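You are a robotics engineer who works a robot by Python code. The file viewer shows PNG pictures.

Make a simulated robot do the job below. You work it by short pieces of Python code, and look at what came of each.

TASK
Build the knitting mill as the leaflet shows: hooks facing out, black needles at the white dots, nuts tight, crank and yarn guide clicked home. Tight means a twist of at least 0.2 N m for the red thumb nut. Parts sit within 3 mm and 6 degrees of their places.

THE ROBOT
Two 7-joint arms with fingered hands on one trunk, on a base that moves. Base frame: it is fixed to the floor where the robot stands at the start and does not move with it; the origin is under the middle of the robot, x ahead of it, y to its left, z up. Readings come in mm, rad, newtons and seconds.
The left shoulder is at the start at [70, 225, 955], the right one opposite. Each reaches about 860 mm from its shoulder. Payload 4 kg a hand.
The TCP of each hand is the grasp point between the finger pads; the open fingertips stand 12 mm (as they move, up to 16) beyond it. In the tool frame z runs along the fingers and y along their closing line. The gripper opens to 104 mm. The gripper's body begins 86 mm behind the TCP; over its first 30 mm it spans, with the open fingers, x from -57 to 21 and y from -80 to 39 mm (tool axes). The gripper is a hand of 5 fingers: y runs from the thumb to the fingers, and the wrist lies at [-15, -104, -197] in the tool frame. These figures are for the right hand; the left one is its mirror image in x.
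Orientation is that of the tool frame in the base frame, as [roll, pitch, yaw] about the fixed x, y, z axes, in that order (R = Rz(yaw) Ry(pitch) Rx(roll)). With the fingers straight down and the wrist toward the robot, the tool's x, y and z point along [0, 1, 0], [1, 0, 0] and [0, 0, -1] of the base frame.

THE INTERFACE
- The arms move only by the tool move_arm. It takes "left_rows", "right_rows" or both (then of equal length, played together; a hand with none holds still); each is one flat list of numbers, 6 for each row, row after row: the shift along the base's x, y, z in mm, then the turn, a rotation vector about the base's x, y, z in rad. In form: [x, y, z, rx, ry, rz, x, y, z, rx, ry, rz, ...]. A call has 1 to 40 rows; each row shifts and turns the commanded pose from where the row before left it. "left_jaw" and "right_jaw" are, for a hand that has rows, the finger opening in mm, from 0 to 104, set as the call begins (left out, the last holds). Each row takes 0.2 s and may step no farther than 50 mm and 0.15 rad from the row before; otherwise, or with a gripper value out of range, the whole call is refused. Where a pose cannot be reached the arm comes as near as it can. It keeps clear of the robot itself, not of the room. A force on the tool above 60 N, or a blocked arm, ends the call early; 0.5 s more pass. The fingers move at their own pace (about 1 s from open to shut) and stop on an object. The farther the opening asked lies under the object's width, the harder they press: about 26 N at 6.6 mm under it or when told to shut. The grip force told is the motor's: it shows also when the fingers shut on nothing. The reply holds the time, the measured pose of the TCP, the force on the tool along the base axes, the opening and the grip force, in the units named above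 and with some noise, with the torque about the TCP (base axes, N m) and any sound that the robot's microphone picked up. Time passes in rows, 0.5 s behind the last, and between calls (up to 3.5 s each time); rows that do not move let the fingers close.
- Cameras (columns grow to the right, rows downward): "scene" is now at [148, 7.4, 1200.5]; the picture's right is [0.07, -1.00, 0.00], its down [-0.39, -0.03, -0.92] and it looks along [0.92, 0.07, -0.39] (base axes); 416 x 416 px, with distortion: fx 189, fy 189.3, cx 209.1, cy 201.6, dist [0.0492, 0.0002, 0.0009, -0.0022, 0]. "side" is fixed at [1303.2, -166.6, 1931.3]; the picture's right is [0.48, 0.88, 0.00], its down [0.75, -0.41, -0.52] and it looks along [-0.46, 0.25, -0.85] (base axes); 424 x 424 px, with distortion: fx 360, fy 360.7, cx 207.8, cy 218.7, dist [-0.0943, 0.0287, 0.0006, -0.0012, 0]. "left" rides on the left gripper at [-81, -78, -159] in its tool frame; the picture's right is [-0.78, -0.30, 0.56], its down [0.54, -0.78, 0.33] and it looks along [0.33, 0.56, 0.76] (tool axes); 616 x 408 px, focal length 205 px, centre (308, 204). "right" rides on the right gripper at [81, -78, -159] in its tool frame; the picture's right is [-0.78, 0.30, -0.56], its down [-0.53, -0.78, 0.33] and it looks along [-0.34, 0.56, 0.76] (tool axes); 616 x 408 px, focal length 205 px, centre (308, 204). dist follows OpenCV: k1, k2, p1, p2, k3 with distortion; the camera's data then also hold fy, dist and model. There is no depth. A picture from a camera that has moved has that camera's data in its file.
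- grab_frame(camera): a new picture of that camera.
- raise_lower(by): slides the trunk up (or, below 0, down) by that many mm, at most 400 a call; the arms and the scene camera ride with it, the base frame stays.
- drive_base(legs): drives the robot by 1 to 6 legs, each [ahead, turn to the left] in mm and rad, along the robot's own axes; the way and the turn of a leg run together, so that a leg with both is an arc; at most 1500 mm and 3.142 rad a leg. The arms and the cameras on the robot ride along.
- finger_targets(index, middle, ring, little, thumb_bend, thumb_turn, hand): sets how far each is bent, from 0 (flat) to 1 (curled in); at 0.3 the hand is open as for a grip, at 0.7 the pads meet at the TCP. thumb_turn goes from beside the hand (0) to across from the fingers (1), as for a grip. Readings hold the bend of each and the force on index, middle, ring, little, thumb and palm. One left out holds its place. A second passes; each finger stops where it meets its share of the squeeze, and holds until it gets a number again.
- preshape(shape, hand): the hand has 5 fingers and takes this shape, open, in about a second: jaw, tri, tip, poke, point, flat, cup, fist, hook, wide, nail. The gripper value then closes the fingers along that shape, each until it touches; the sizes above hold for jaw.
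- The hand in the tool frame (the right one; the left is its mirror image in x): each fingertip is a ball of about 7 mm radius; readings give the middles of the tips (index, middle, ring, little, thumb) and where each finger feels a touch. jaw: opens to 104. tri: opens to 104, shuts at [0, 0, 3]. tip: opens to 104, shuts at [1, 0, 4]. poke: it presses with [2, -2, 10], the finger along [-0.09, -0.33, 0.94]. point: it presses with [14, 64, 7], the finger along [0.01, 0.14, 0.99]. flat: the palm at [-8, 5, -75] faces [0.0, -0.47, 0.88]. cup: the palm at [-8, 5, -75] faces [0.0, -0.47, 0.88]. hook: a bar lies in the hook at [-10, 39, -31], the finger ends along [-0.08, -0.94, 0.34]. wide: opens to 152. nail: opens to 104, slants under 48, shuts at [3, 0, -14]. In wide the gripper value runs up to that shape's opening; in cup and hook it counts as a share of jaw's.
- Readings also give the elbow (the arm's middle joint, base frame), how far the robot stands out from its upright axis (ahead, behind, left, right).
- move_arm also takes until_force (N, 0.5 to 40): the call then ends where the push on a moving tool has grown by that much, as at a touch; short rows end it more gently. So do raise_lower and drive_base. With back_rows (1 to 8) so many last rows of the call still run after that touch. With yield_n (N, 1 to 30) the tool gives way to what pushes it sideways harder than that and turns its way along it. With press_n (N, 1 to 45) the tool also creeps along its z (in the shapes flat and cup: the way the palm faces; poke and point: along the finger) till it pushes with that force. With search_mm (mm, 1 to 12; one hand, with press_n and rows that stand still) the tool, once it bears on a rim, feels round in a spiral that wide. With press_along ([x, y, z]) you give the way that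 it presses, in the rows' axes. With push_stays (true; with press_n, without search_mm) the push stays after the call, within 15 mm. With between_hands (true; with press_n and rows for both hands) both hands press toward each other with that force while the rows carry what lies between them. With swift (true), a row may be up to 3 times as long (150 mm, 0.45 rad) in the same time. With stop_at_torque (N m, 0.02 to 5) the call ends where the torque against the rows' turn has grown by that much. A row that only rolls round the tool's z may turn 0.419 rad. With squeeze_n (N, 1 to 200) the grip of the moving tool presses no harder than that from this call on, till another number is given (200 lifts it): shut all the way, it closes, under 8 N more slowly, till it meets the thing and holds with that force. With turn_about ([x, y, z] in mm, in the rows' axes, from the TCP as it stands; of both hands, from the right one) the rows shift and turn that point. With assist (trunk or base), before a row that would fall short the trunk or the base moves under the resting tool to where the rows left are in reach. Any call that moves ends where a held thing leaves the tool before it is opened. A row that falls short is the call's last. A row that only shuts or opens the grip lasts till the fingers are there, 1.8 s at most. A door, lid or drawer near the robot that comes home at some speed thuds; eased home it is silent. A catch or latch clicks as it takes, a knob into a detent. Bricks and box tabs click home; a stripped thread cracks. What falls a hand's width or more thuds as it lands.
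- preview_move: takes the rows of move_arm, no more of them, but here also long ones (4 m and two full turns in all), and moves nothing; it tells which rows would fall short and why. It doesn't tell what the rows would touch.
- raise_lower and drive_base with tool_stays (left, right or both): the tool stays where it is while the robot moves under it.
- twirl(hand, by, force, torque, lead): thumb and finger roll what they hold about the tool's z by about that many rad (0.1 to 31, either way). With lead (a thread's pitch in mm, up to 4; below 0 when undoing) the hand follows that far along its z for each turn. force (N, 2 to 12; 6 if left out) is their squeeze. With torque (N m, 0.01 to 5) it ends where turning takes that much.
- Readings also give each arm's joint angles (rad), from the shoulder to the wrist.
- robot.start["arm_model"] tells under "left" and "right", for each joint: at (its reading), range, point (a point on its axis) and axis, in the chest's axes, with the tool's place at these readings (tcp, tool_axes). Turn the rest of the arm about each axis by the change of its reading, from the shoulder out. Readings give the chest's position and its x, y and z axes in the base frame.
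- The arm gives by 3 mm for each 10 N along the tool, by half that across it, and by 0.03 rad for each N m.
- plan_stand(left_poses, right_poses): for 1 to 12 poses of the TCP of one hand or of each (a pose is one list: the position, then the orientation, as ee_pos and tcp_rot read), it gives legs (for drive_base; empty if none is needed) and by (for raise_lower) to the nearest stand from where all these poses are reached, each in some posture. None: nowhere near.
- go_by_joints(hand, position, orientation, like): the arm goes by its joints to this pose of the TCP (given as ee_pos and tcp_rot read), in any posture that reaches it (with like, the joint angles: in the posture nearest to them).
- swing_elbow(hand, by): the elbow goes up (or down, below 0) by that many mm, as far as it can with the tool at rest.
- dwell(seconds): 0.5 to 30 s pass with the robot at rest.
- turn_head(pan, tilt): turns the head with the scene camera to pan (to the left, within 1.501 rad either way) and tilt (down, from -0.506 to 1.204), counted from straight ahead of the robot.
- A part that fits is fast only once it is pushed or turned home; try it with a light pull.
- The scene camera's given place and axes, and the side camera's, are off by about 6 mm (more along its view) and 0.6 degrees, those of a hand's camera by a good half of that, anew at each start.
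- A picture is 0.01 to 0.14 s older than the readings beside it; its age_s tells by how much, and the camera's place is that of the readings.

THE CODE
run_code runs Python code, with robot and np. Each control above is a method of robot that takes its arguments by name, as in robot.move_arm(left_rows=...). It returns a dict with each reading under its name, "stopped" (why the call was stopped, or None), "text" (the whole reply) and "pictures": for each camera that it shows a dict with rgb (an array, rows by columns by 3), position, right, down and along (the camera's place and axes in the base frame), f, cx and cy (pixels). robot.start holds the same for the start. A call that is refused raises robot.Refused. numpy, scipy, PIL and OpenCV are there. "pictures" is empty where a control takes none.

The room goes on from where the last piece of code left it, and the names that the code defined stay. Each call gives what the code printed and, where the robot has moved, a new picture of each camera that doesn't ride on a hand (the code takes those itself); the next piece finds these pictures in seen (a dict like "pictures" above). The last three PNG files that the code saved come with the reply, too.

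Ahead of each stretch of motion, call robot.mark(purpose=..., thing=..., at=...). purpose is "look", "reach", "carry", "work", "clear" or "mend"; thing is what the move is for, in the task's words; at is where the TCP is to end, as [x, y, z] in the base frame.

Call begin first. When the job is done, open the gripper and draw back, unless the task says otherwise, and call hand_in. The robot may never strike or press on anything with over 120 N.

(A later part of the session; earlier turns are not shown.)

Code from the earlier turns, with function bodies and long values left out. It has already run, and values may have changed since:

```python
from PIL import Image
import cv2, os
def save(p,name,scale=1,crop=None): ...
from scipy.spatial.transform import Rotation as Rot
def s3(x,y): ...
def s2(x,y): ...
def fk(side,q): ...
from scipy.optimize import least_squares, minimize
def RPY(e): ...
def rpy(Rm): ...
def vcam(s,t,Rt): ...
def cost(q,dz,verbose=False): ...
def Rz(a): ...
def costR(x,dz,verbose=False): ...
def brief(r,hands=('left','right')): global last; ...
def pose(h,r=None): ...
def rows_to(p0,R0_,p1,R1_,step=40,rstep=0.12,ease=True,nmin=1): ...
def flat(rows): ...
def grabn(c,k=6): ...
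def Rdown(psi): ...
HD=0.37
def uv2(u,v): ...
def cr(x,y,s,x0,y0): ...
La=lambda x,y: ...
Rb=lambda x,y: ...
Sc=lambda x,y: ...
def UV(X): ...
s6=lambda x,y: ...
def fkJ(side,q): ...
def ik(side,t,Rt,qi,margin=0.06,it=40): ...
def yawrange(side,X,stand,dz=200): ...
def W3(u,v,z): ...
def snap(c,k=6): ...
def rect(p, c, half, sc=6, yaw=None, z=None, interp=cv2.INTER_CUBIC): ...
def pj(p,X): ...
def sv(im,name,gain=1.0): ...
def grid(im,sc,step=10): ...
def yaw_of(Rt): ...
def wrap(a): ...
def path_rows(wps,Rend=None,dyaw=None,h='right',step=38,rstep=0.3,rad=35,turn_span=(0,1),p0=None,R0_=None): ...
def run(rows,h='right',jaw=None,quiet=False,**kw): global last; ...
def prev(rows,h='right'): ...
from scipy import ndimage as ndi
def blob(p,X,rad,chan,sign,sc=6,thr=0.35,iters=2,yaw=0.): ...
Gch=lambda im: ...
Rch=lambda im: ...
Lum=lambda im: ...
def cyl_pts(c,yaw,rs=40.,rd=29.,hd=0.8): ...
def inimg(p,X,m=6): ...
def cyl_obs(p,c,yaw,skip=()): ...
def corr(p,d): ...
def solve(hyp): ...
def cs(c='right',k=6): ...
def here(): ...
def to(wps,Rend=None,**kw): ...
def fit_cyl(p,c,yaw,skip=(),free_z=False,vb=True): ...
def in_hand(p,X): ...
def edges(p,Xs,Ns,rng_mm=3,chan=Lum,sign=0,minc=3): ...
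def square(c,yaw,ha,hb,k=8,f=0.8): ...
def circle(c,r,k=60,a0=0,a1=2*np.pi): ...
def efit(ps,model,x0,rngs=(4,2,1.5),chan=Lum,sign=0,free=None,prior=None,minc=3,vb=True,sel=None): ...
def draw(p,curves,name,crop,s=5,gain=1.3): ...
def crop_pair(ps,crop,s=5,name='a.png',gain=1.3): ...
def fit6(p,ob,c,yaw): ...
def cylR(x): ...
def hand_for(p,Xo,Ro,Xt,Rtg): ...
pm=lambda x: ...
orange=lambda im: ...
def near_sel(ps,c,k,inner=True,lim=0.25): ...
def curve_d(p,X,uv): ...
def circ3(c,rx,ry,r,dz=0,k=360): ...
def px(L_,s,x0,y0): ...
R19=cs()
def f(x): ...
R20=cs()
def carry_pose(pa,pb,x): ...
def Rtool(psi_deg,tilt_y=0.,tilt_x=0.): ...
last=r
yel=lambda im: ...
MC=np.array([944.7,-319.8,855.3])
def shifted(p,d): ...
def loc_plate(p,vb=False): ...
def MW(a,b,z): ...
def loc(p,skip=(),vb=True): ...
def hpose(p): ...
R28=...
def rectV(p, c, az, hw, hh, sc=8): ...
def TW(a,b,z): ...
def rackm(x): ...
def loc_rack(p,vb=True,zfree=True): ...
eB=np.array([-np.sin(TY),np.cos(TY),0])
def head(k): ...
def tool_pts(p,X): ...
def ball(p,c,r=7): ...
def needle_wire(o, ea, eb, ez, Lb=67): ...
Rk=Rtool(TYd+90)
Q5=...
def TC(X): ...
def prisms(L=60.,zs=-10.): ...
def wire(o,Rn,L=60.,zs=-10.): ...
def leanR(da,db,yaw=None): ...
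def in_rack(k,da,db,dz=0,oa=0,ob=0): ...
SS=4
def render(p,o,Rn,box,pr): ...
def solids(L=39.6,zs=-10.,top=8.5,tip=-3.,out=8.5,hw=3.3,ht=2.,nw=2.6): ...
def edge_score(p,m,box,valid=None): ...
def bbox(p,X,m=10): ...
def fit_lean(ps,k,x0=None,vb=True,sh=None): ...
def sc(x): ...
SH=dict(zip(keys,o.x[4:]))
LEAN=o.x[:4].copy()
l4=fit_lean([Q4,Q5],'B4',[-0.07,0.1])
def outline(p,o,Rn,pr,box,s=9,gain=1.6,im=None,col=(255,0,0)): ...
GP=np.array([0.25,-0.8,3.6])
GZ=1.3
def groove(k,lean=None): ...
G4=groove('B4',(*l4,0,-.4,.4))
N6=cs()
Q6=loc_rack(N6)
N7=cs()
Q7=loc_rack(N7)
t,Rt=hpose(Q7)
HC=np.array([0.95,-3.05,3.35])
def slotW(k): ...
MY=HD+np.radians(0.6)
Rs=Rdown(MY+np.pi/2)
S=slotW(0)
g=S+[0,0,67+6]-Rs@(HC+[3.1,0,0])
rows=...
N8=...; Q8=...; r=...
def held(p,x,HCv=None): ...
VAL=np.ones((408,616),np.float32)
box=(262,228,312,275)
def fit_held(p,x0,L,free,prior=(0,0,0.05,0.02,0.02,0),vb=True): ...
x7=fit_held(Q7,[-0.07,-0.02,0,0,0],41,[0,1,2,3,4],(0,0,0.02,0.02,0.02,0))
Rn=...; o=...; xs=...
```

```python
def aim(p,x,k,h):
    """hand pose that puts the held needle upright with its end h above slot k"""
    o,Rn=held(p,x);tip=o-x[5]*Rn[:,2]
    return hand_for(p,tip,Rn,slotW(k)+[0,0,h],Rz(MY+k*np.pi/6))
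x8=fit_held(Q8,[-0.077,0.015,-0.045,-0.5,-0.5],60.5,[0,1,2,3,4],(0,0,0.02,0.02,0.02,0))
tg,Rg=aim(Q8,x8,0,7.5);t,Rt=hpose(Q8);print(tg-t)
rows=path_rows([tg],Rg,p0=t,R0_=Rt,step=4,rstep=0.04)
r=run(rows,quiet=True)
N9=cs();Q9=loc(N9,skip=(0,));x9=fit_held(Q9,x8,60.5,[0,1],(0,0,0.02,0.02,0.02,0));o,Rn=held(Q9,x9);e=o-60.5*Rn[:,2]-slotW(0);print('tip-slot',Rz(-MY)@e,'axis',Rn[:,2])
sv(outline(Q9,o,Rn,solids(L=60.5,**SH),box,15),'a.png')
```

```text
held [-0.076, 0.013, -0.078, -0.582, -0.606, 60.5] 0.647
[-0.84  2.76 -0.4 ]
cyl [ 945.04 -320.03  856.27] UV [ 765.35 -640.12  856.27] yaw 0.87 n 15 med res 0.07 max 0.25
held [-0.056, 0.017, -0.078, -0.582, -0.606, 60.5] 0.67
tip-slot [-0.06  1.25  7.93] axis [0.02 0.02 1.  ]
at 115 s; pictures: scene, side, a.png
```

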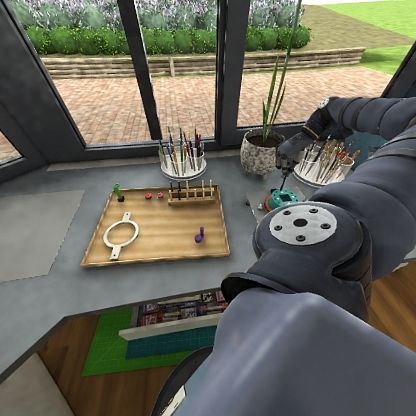

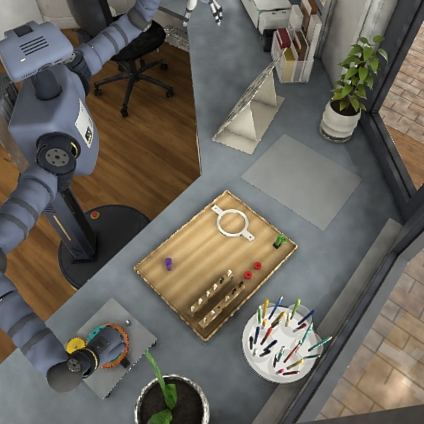

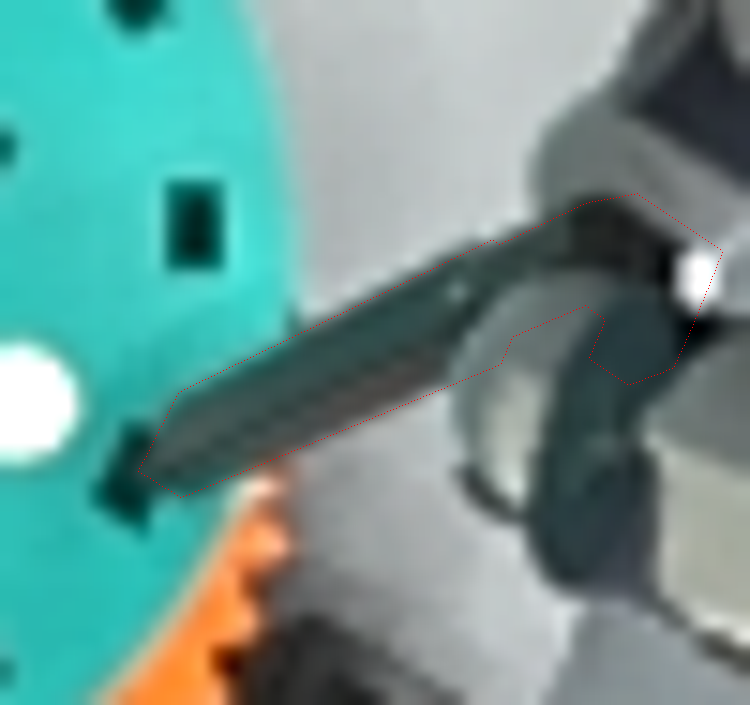

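```python
print(last['right_fingertips'],last.get('right_touch'))
r=run([[-e[0],-e[1],-1.5,0,0,0]]+[[0,0,-2,0,0,0]]*5,until_force=1.5)
print(last['right_fingertips'],last.get('right_touch'))
N10=cs();Q10=loc(N10,skip=(0,));x10=fit_held(Q10,x9,60.5,[0,1],(0,0,0.02,0.02,0.02,0));o,Rn=held(Q10,x10);e=o-60.5*Rn[:,2]-slotW(0);print('tip-slot',Rz(-MY)@e,'axis',Rn[:,2])
sv(np.hstack([outline(Q10,o,Rn,solids(L=60.5,**SH),box,15),draw(Q10,[square(slotW(0),MY,2.5,3.8,6,1)[0]],None,box,15,1.6)]),'a.png')
```

```text
[[2.2, 4.7, 4.1], [-7.2, -3.2, -59.3], [-24.6, -4.0, -64.6], [-36.7, -5.8, -70.9], [1.6, -10.9, 2.4]] [[1.8, -0.7, 4.5], None, None, None, [0.6, -5.8, 2.8]]
t=117.2 stopped=stopped in row 6 (right hand): the force on the tool changed by as much as was asked; the commanded pose now lies on the row's line, as far along as the tool got
 right: pos [ 984.  -298.3  919.2] rot [3.13, -0.078, -2.676] F [-0.3  0.4 -1. ] T [ 0.01 -0.03 -0.01] gap 0.0 grip 6.6 ff [8.2, 0.1, 0.0, 0.0, 8.0, 0.1] q [ 1.12  1.98 -1.55  1.17  2.54 -1.49 -1.82] elbow [ 771.8 -453.6 1198.6]
  > right joints allow a turn about the tool's z of: [2.269, -1.396]
  > stopped in row 6 (right hand): the force on the tool changed by as much as was asked; the commanded pose now lies on the row's line, as far along as the tool got
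[[2.2, 4.7, 4.1], [-7.2, -3.2, -59.3], [-24.6, -4.0, -64.6], [-36.7, -5.8, -70.9], [1.6, -10.9, 2.4]] [[1.7, -1.2, 3.4], None, None, None, [0.9, -5.5, 2.9]]
cyl [ 944.15 -319.85  854.6 ] UV [ 764.6  -639.63  854.6 ] yaw 0.84 n 15 med res 0.05 max 0.28
held [-0.048, 0.006, -0.078, -0.582, -0.606, 60.5] 0.68
tip-slot [ 0.    0.68 -0.13] axis [0.03 0.01 1.  ]
at 117 s; pictures: scene, side, a.png
```

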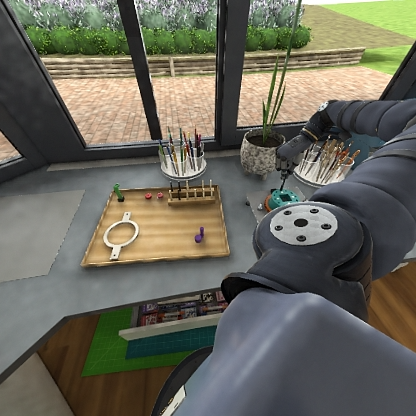

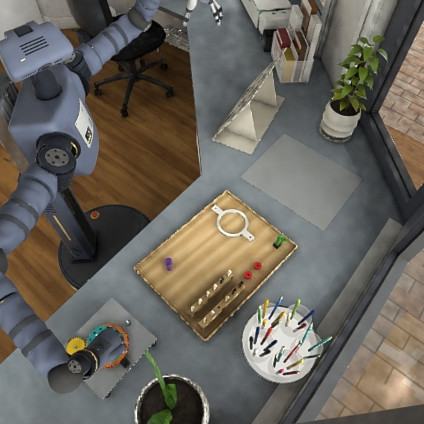

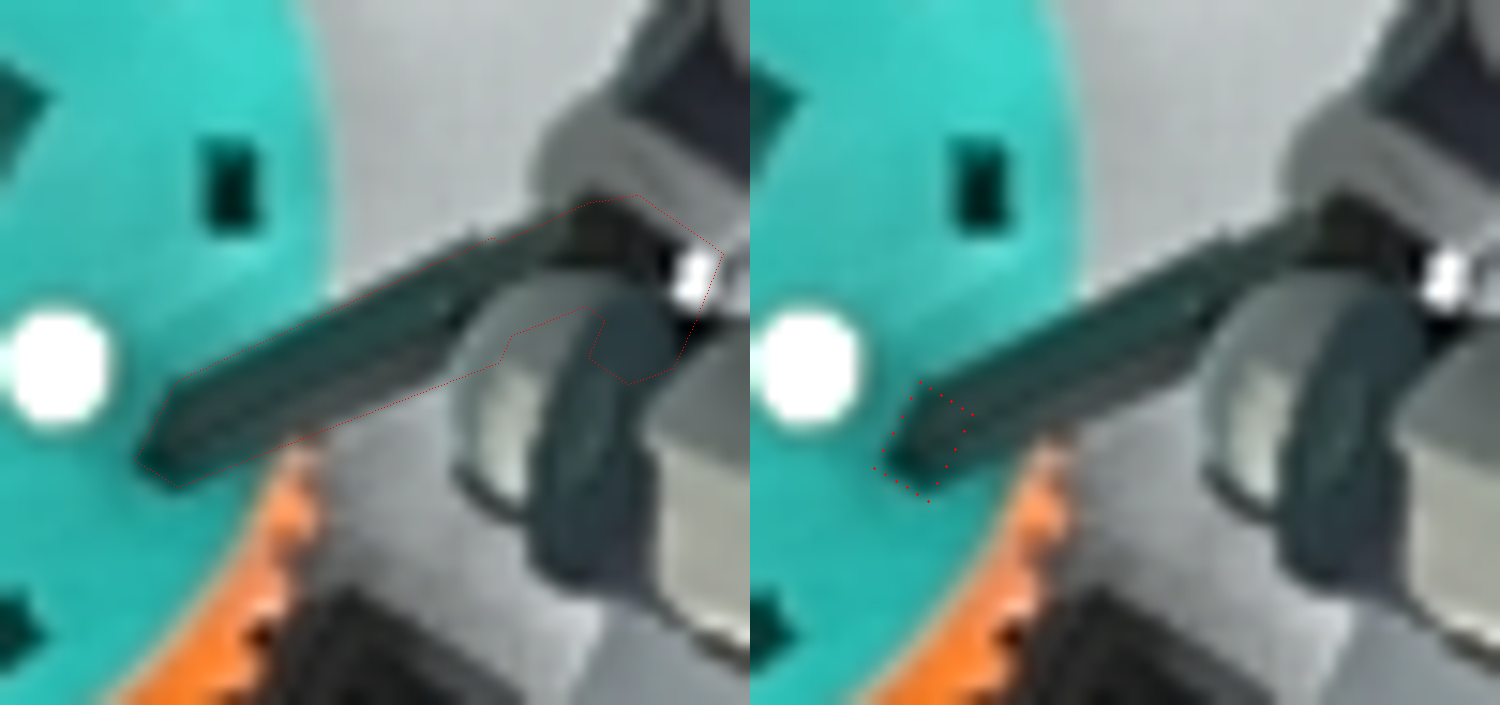

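```python
for p,ks,sk in ((R20,(7,8,9,10),(0,1,2,11,3,12,13)),(R19,(7,8,9,10),(0,1,2,11,3,12)),(R28,(2,3,4,5,6),()),(N8,(7,8,9,10),())):
    q=loc(p,sk,vb=False);res=[]
    for k in ks:
        a=efit([q],lambda x:square([x[0],x[1],MC[2]],x[2],x[3],x[4],5,0.55),[*slotW(k)[:2],MY+k*np.pi/6,2.3,3.6],chan=Gch,sign=1,rngs=(1.5,1.5),free=[0,1,2,3,4],vb=False)
        d=Rz(-MY-k*np.pi/6)@(np.append(a[:2],MC[2])-slotW(k));res.append([d[0],d[1],np.degrees(a[2]-MY-k*np.pi/6),2*a[3],2*a[4]])
    print(np.array(res).round(2).tolist())
sv(np.hstack([grid(rect(q,slotW(0),12,25,yaw=MY)*1.8,25,1) for q in (Q8,Q10)]),'a.png')
```

```text
[[0.04, -0.39, -0.51, 4.64, 7.16], [-0.09, -0.46, -1.78, 4.85, 7.42], [-0.12, -0.24, 0.04, 4.86, 7.39], [-0.07, -0.3, -0.13, 4.84, 7.51]]
[[0.16, -0.5, 0.18, 4.76, 7.26], [0.04, -0.5, -0.37, 4.85, 7.48], [-0.03, -0.4, -1.59, 4.88, 7.41], [-0.0, -0.37, -0.22, 4.89, 7.54]]
[[0.05, 0.17, 0.19, 4.83, 7.29], [0.03, 0.23, -1.19, 4.95, 7.36], [0.05, 0.18, 0.42, 4.83, 7.36], [0.08, 0.16, -0.16, 4.87, 7.53], [0.08, 0.13, 0.62, 4.82, 7.45]]
[[0.02, 0.05, 0.49, 4.54, 7.22], [0.03, 0.25, -1.26, 4.86, 7.14], [0.02, 0.07, -0.11, 4.84, 7.43], [-0.03, 0.21, 1.62, 4.78, 7.26]]
at 117 s; pictures: a.png
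```

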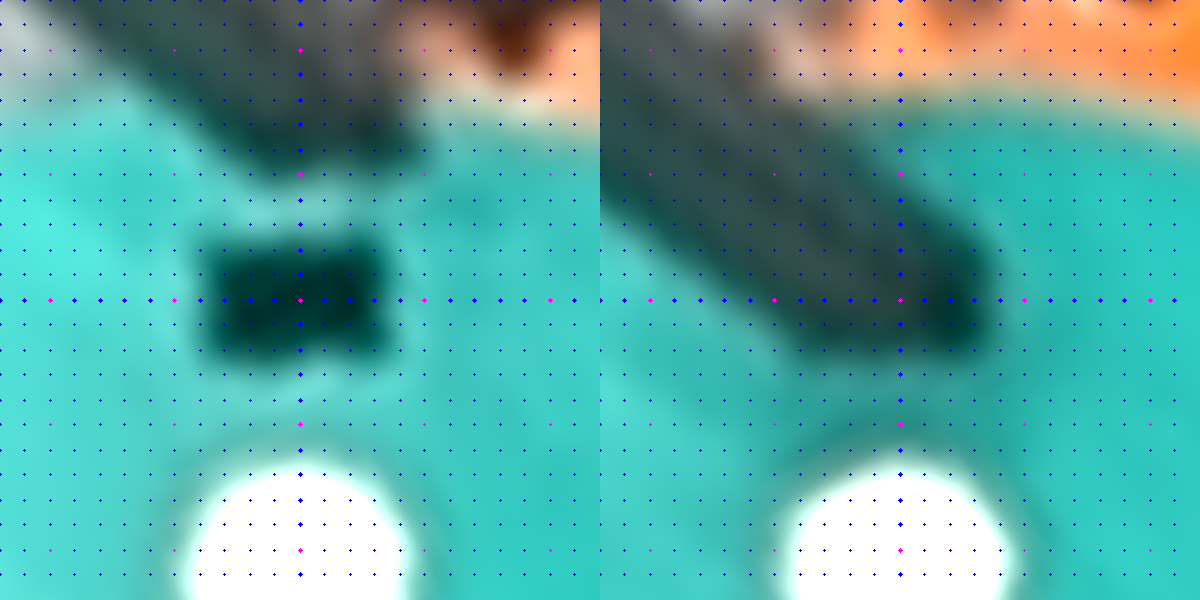

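```python
def slotW(k,yaw=None): 
    y=MY if yaw is None else yaw
    return MC+40.1*np.array([np.cos(y+k*np.pi/6),np.sin(y+k*np.pi/6),0])
MY=HD+np.radians(0.85)
d=Rz(MY)@[-0.1,-0.7,0]
r=run([[0,0,1.2,0,0,0],[d[0],d[1],0,0,0,0]]+[[0,0,-1.2,0,0,0]]*3+[[0,0,-2,0,0,0]]*3,until_force=2)
print(last['right_fingertips'],last.get('right_touch'))
N11=cs();Q11b=loc(N11,skip=(0,));o,Rn=held(Q11b,x9);e=o-60.5*Rn[:,2]-slotW(0);print('tip-slot',Rz(-MY)@e,'axis',Rn[:,2])
sv(np.hstack([outline(Q11b,o,Rn,solids(L=60.5,**SH),box,15),grid(rect(Q11b,slotW(0),14.1,25,yaw=MY)*1.8,25,1)[:705]]),'a.png')
```

```text
t=118.7 stopped=stopped in row 5 (right hand): the force on the tool changed by as much as was asked; the commanded pose now lies on the row's line, as far along as the tool got
 right: pos [ 985.4 -298.6  921.2] rot [3.13, -0.078, -2.676] F [ 0.3  0.1 -0.5] T [ 0.01 -0.01  0.  ] gap 0.0 grip 6.8 ff [7.9, 0.0, 0.0, 0.1, 7.9, 0.0] q [ 1.12  1.98 -1.55  1.17  2.54 -1.49 -1.82] elbow [ 770.5 -453.2 1196.6]
  > right joints allow a turn about the tool's z of: [2.269, -1.396]
  > stopped in row 5 (right hand): the force on the tool changed by as much as was asked; the commanded pose now lies on the row's line, as far along as the tool got
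[[2.2, 4.7, 4.1], [-7.2, -3.2, -59.3], [-24.6, -4.0, -64.6], [-36.7, -5.8, -70.9], [1.6, -10.9, 2.4]] [[1.8, -0.2, 3.3], None, None, None, [1.2, -5.8, 3.6]]
cyl [ 942.8  -319.6   856.23] UV [ 763.42 -638.91  856.23] yaw 0.81 n 15 med res 0.07 max 0.31
tip-slot [ 0.68 -0.29  0.48] axis [0.02 0.01 1.  ]
at 119 s; pictures: scene, side, a.png
```

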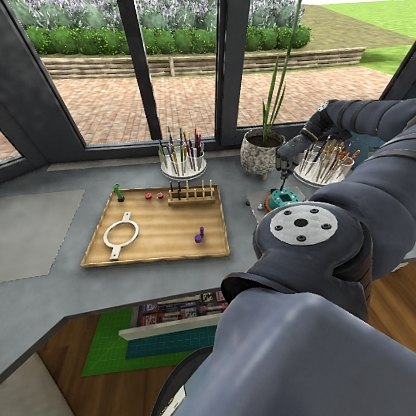

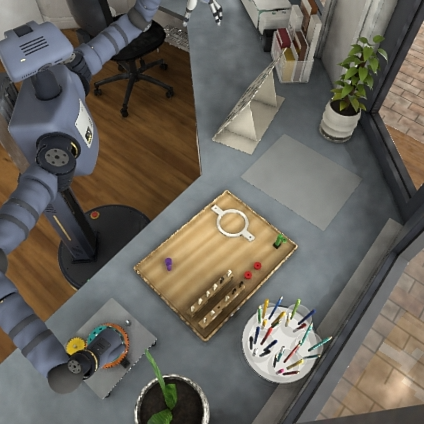

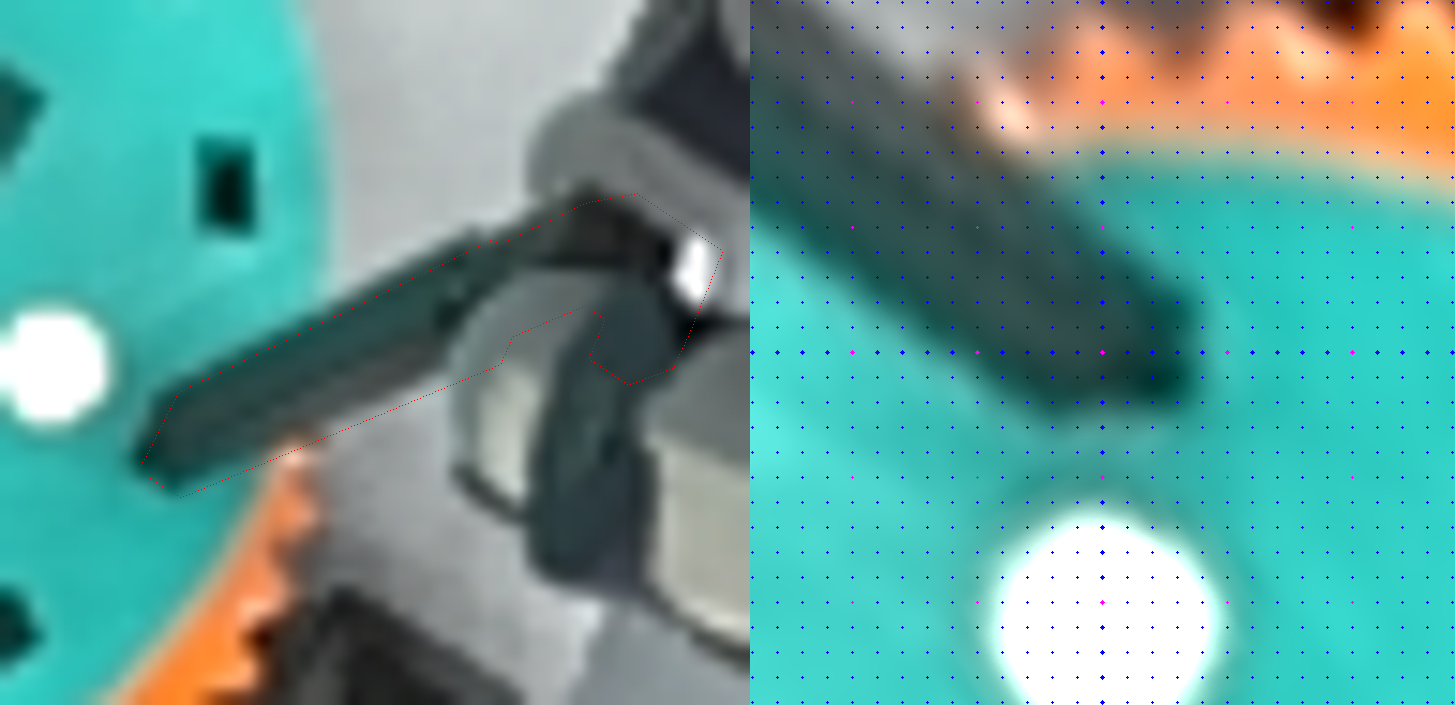

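```python
def cross_profile(p,o,Rn,z0,z1,half=7,ch=None):
    # sample across the shank in the plane facing the camera
    zs=np.linspace(z0,z1,40);ss=np.arange(-half,half+.01,0.1);out=[]
    for z in zs:
        c=o+z*Rn[:,2];w=np.cross(c-p['position'],Rn[:,2]);w/=np.linalg.norm(w)
        uv=pj(p,c+ss[:,None]*w)
        out.append(np.stack([ndi.map_coordinates(p['f32'][...,k],[uv[:,1],uv[:,0]],order=3) for k in range(3)],-1))
    phi=np.degrees(np.arctan2(w@Rn[:,0],w@Rn[:,1]))
    return ss,np.array(out),phi
ims=[]
for nm,q,(o,Rn),z0,z1 in (('N6',Q6,in_rack('B4',*l4,0,-.4,.4),-45,-5),('N7',Q7,held(Q7,x7),-45,-5),('N8',Q8,held(Q8,x8),-66,-5),('N9',Q9,held(Q9,x9),-66,-5),('N10',Q10,held(Q10,x9),-66,-5),('N11',Q11b,held(Q11b,x9),-66,-5)):
    ss,pr_,phi=cross_profile(q,o,Rn,z0,z1);print(nm,'phi',phi.round(1))
    im=cv2.resize(pr_[::-1].astype(np.float32),(282,800),interpolation=cv2.INTER_CUBIC)*2.6
    for s in range(-6,7): im[::20,int(141+s*20)]=(255,0,0)
    ims.append(im)
sv(np.hstack(ims),'a.png')
crop_pair([N6,N7,N8,N11],(288,228,318,258),15,'b.png',2.5)
```

```text
N6 phi 125.4
N7 phi 132.6
N8 phi 126.4
N9 phi 127.6
N10 phi 127.6
N11 phi 127.6
at 119 s; pictures: a.png, b.png
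```

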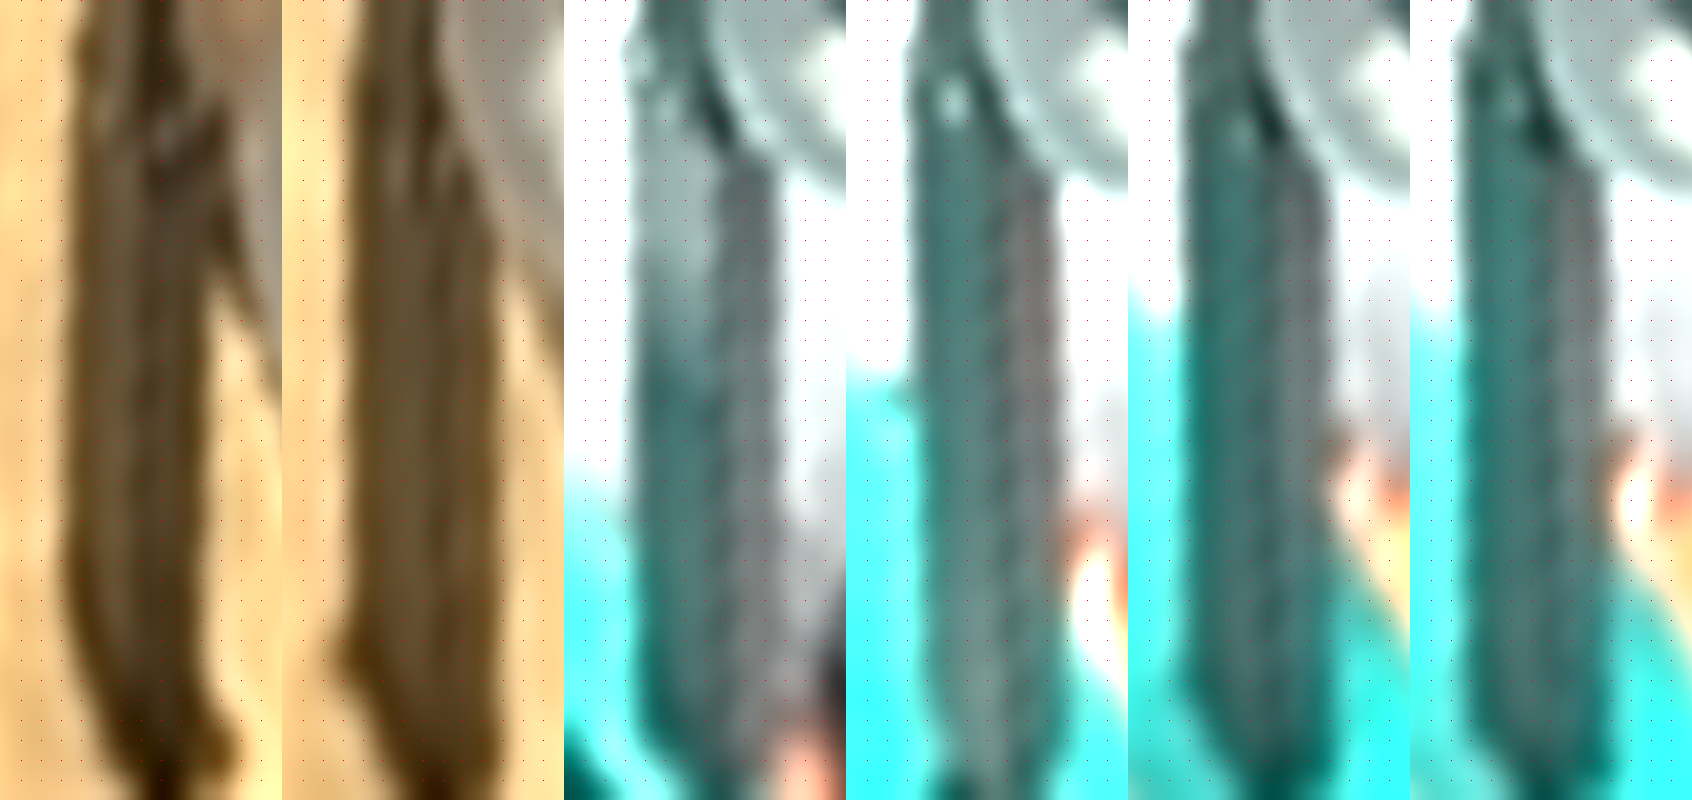

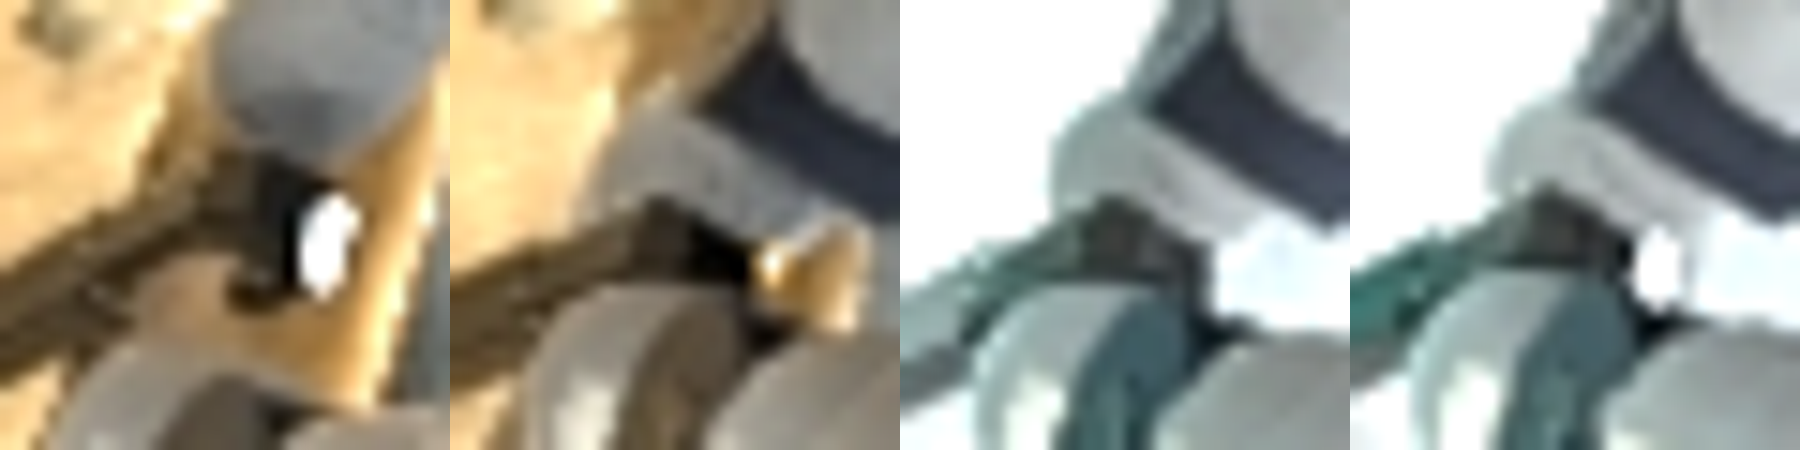

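```python
import inspect
P0=cs(k=10)
print(box,VAL if not hasattr(VAL,'shape') else VAL.shape)
im=Image.fromarray(np.clip(P0['rgb']*1.3,0,255).astype(np.uint8)).resize((1232,816),Image.BICUBIC);im.save('a0.png')
Q0=loc(P0,skip=(0,))
o,Rn=held(Q0,x9)
print(hpose(Q0), o, Rn)
print(pj(Q0,np.array([o,o-60.5*Rn[:,2],slotW(0)])))
```

```text
(262, 228, 312, 275) (408, 616)
cyl [ 942.8  -319.61  856.23] UV [ 763.42 -638.91  856.23] yaw 0.81 n 15 med res 0.07 max 0.3
(array([ 985.46, -299.26,  920.85]), array([[-0.89, -0.45, -0.07],
       [-0.45,  0.9 , -0.02],
       [ 0.08,  0.01, -1.  ]])) [ 983.62 -303.96  916.26] [[ 0.93 -0.38  0.02]
 [ 0.38  0.93  0.01]
 [-0.02 -0.01  1.  ]]
[[298.7  245.78]
 [273.5  257.14]
 [272.98 256.7 ]]
at 119 s; pictures: a0.png
```

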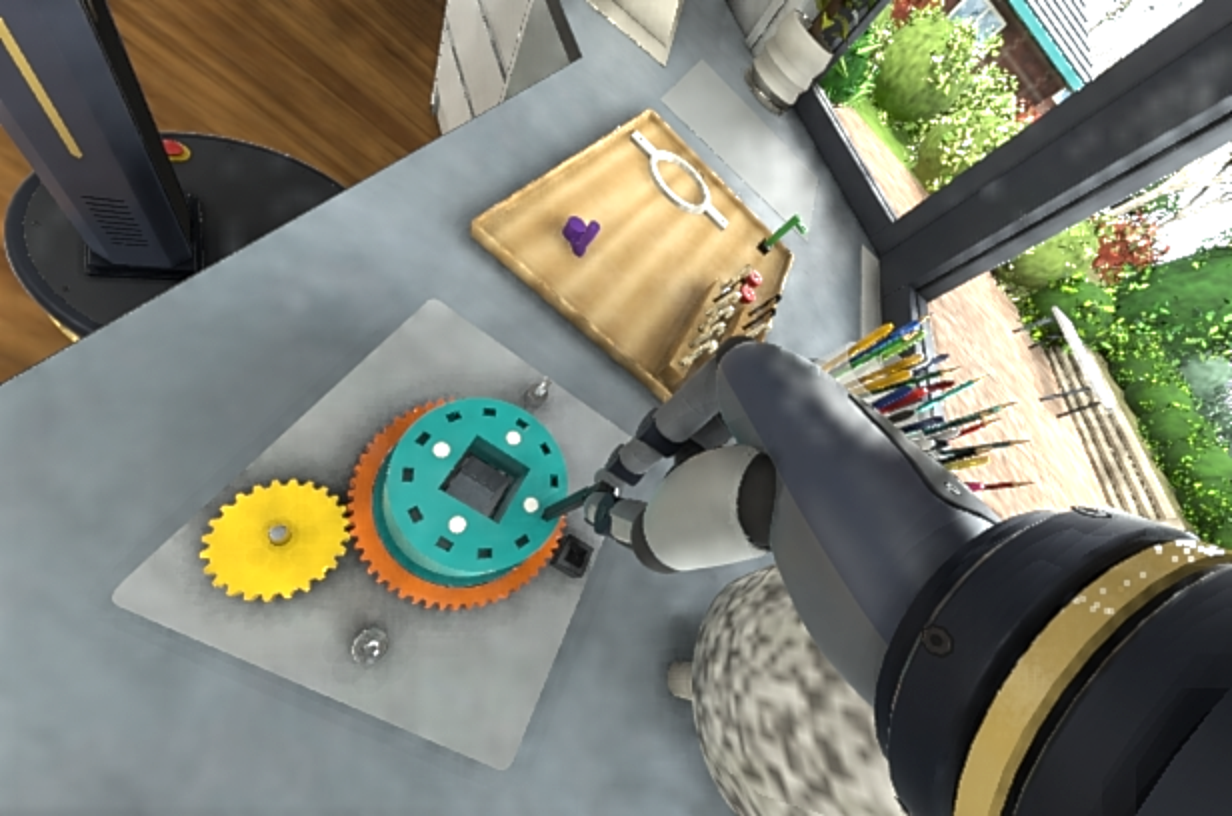

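```python
bx=(262,232,316,272)
def big(p,bx,s=20,gain=2.2,gam=0.7):
    im=np.clip((p['f32']/255*gain),0,1)**gam*255
    im=Image.fromarray(im.astype(np.uint8)).crop(bx);return np.array(im.resize((im.width*s,im.height*s),Image.BICUBIC))
im=big(Q0,bx);Image.fromarray(im).save('a0.png')
im2=outline(Q0,o,Rn,solids(L=60.5,**SH),bx,20,im=im.copy())
def slot_poly(k,a=4.85,b=7.45):
    R=Rz(MY+k*np.pi/6);return slotW(k)+np.array([[a/2,b/2,0],[a/2,-b/2,0],[-a/2,-b/2,0],[-a/2,b/2,0]])@R.T
def drawpoly(im,p,Pw,bx,s,col=(255,255,0)):
    uv=(pj(p,Pw)-bx[:2]+.5)*s-.5;cv2.polylines(im,[np.round(uv).astype(np.int32)],True,col,1);return im
for k in (0,1,11): drawpoly(im2,Q0,slot_poly(k),bx,20)
Image.fromarray(im2).save('a1.png')
print(last['text'])
```

```text
time_s: 118.7
left_ee_pos: [223.5, 392.6, 1251.9]
left_tcp_rot: [-3.139, 0.003, 2.743]
left_ft_force: [-0.7, -1.0, -0.2]
left_wrist_torque: [-0.01, 0.02, 0.02]
left_finger_gap: 104.0
left_grip_force: 0.1
left_shape: jaw
left_bend: [0.3, 0.3, 0.3, 0.3, 0.3, 0.97]
left_finger forces: [0.0, 0.0, 0.0, 0.0, 0.1, 0.0]
left_fingertips: [[-6.2, 58.2, 3.5], [10.4, 58.8, 4.6], [27.8, 59.2, -0.1], [42.7, 56.9, -18.6], [0.9, -59.4, 1.7]]
left_joint angles: [1.719, 0.794, -0.735, 1.592, 1.201, -2.018, 0.571]
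left_elbow: [-4.2, 242.0, 1199.0]
right_ee_pos: [985.4, -298.6, 921.2]
right_tcp_rot: [3.13, -0.078, -2.676]
right_ft_force: [0.3, 0.1, -0.5]
right_wrist_torque: [0.01, -0.01, 0.0]
right_finger_gap: 0.0
right_grip_force: 6.8
right_shape: tip
right_bend: [0.68, 1.0, 1.0, 1.0, 0.68, 1.0]
right_finger forces: [7.9, 0.0, 0.0, 0.1, 7.9, 0.0]
right_fingertips: [[2.2, 4.7, 4.1], [-7.2, -3.2, -59.3], [-24.6, -4.0, -64.6], [-36.7, -5.8, -70.9], [1.6, -10.9, 2.4]]
right_touch: [[1.8, -0.2, 3.3], -, -, -, [1.2, -5.8, 3.6]]
right_joint angles: [1.117, 1.979, -1.548, 1.169, 2.538, -1.492, -1.819]
right_elbow: [770.5, -453.2, 1196.6]
right joints allow a turn about the tool's z of: [2.269, -1.396]
trunk travel left (down, up): [-643.0, 297.0]
robot x, y, heading: [292.1, -215.8, 1.169]
stands out: [609.0, 270.0, 531.0, 836.0]
chest position: [290.1, -215.9, 1146.8]
chest axes: [[0.3931, 0.9195, -0.0001], [-0.9195, 0.3931, 0.0002], [0.0002, 0.0, 1.0]]
head pan, tilt: [-0.948, 0.801]
stopped in row 5 (right hand): the force on the tool changed by as much as was asked; the commanded pose now lies on the row's line, as far along as the tool got
at 119 s; pictures: a0.png, a1.png
```

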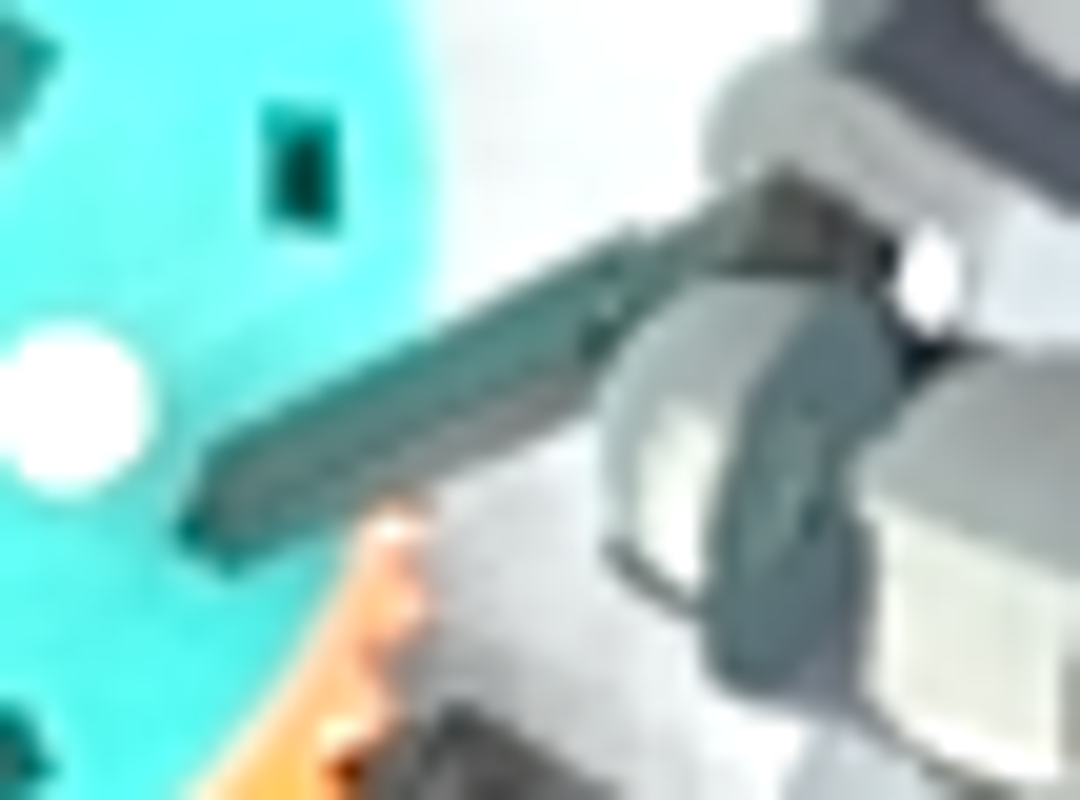

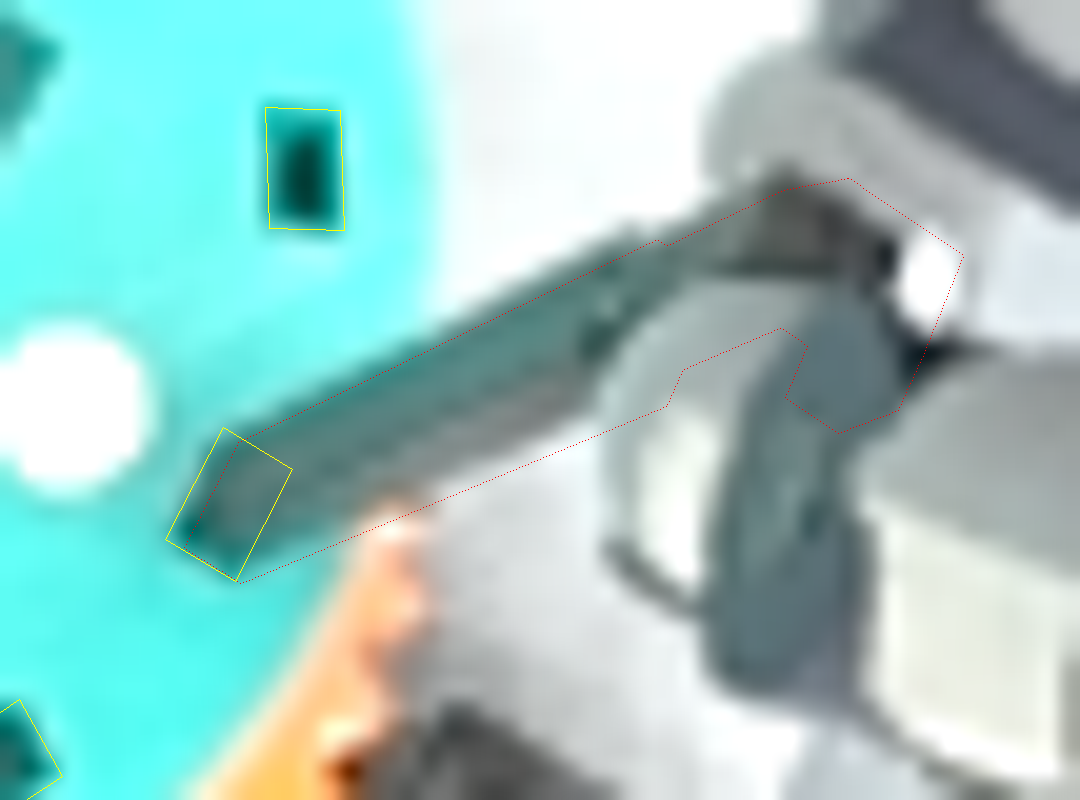

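```python
import matplotlib
```

```text
Traceback (most recent call last):
  File "code87", line 1, in <module>
    import matplotlib
ModuleNotFoundError: No module named 'matplotlib'
at 119 s; pictures: none, as the robot has not moved
```

```python
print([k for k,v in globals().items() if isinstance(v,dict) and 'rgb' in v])
for z0,z1 in [(-58,-52),(-52,-44),(-40,-30),(-30,-20)]:
    ss,pr_,phi=cross_profile(Q0,o,Rn,z0,z1)
    m=pr_.mean(0)
    print(z0,z1,round(phi,1))
    print(' s',ss[::5].round(1).tolist())
    for c in range(3): print('  ',m[::5,c].round(0).astype(int).tolist())
print(HC,GZ,SS)
```

```text
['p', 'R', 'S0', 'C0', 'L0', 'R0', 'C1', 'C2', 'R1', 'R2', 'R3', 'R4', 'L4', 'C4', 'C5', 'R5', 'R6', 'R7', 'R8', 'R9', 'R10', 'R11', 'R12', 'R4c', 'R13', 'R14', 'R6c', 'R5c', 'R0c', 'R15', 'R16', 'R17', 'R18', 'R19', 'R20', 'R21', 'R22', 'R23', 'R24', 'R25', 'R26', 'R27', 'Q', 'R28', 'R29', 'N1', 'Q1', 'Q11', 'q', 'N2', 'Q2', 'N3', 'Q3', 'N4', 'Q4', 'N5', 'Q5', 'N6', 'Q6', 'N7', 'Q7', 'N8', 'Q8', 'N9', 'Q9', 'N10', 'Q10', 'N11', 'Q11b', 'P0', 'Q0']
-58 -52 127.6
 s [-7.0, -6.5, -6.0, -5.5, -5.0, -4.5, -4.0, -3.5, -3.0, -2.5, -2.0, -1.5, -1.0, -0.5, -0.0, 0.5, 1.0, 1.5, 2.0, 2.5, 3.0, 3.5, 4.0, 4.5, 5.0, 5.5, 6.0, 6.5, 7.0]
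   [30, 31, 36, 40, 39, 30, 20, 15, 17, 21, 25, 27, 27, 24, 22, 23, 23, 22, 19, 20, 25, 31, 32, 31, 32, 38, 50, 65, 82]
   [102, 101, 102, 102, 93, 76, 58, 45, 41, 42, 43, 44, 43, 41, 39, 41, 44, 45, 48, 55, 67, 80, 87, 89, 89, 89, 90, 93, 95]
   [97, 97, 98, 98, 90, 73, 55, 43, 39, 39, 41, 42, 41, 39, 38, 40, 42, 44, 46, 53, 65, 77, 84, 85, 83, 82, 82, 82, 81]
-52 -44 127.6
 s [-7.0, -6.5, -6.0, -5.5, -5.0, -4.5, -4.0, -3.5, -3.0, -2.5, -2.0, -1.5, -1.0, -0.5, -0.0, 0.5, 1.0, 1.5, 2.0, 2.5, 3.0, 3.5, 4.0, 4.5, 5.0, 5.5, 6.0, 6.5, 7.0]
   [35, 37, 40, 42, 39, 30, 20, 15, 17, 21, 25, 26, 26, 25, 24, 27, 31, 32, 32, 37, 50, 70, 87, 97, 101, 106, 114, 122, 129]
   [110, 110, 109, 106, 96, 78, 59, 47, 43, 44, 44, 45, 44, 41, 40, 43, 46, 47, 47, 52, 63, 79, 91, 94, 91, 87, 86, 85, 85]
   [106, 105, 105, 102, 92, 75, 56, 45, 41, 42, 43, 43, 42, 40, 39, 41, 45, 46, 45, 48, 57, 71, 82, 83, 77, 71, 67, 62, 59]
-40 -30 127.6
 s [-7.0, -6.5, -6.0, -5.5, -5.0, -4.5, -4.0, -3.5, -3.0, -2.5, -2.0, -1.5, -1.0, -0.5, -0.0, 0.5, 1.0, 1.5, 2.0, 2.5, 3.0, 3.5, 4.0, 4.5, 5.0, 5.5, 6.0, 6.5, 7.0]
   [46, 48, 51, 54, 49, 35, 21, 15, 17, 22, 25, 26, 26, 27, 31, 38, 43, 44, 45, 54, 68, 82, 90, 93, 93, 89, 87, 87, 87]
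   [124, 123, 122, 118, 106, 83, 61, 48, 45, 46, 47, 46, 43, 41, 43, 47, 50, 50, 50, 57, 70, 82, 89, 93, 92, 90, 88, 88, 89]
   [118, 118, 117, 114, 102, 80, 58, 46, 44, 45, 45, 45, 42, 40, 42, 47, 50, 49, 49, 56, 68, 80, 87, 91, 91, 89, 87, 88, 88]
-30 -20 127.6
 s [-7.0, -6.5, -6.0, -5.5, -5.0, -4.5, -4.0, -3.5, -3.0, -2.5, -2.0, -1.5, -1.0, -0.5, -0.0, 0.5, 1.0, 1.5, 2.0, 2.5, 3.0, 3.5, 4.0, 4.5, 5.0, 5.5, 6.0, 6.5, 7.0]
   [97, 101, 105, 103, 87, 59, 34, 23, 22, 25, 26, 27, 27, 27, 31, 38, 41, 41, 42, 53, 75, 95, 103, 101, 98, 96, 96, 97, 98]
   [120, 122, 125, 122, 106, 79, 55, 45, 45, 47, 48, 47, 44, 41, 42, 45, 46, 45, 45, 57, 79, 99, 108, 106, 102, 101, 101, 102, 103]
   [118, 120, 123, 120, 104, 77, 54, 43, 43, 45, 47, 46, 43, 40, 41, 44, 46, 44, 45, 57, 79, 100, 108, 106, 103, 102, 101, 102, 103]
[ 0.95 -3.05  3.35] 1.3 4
at 119 s; pictures: none, as the robot has not moved
```

```python
t_,Rt_=hpose(Q0);tip=o-60.5*Rn[:,2];ta=tip-t_
v=slotW(0)-Q0['position'];v[2]=0;v/=np.linalg.norm(v);print(ta,v)
robot.mark(purpose='work',thing='black needle',at=[985,-299,900])
rows=[[*(-0.12*v),0,0,np.radians(-4.5/4)] for i in range(4)]+[[0]*6]*2
r=run(rows,press_n=2,press_along=[0,0,-1],turn_about=ta.tolist())
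print(r['right_fingertips'],r['right_touch'])
P1=cs();Q1_=loc(P1,skip=(0,));print(hpose(Q1_)[0])
Image.fromarray(big(Q1_,bx)).save('a0.png')
```

```text
[ -2.86  -5.5  -65.08] [0.23 0.97 0.  ]
t=120.1 stopped=None
 right: pos [ 986.1 -298.4  917.4] rot [3.13, -0.079, -2.751] F [-0.3 -0.1  0.1] T [ 0.   -0.01 -0.05] gap 0.0 grip 7.1 ff [7.9, 0.1, 0.0, 0.0, 7.8, 0.0] q [ 1.12  2.   -1.57  1.19  2.56 -1.44 -1.77] elbow [ 765.5 -459.5 1199. ]
  > left_mean force: [0.4, -0.13, 0.06]
  > right_mean force: [0.14, -0.28, -0.17]
  > right joints allow a turn about the tool's z of: [2.269, -1.571]
[[2.2, 4.7, 4.1], [-7.2, -3.2, -59.3], [-24.6, -4.0, -64.6], [-36.7, -5.8, -70.9], [1.6, -10.9, 2.4]] [[2.1, 0.3, 3.6], None, None, None, [1.0, -4.6, 3.0]]
cyl [ 944.69 -319.8   855.69] UV [ 765.11 -639.77  855.69] yaw 0.81 n 15 med res 0.1 max 0.34
[ 985.9  -299.71  916.92]
at 120 s; pictures: scene, side, a0.png
```

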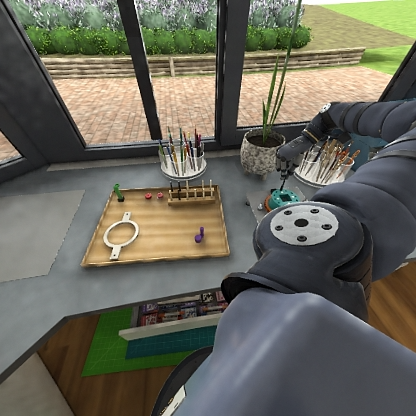

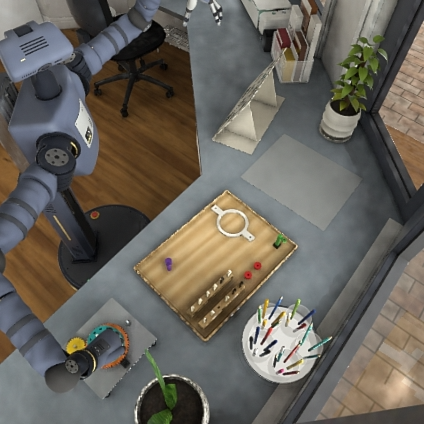

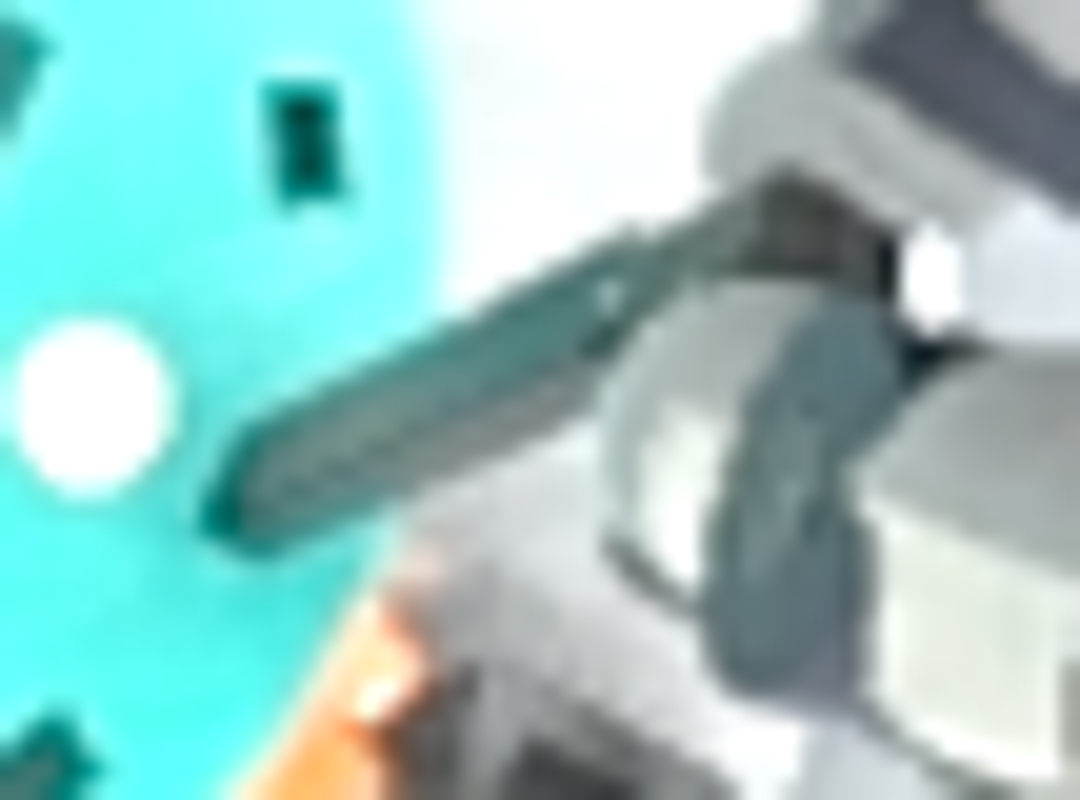

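```python
robot.mark(purpose='carry',thing='black needle',at=[986,-299,880])
r=run([[0,0,-5,0,0,0]]*9,until_force=3)
print(r['right_fingertips'],r['right_touch'])
P2=cs();Q2_=loc(P2,skip=(0,));print(hpose(Q2_)[0])
Image.fromarray(big(Q2_,(250,215,330,275),s=14,gain=1.6)).save('a0.png')
```

```text
t=122.2 stopped=stopped in row 8 (right hand): the force on the tool changed by as much as was asked; the commanded pose now lies on the row's line, as far along as the tool got
 right: pos [ 986.4 -299.2  886.9] rot [3.131, -0.078, -2.749] F [-0.4 -1.   0.4] T [ 0.03  0.01 -0.02] gap 0.0 grip 6.4 ff [7.7, 0.1, 0.0, 0.0, 7.9, 0.1] q [ 1.16  1.96 -1.67  1.17  2.58 -1.39 -1.83] elbow [ 771.7 -453.8 1191.2]
  > right joints allow a turn about the tool's z of: [2.269, -1.571]
  > stopped in row 8 (right hand): the force on the tool changed by as much as was asked; the commanded pose now lies on the row's line, as far along as the tool got
[[2.2, 4.7, 4.1], [-7.2, -3.2, -59.3], [-24.6, -4.0, -64.6], [-36.7, -5.8, -70.9], [1.6, -10.9, 2.4]] [[2.0, -0.2, 4.0], None, None, None, [1.9, -5.2, 3.3]]
cyl [ 944.57 -318.41  855.58] UV [ 765.5  -638.43  855.58] yaw 1.04 n 15 med res 0.07 max 0.35
[ 985.48 -299.43  886.75]
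at 122 s; pictures: scene, side, a0.png
```

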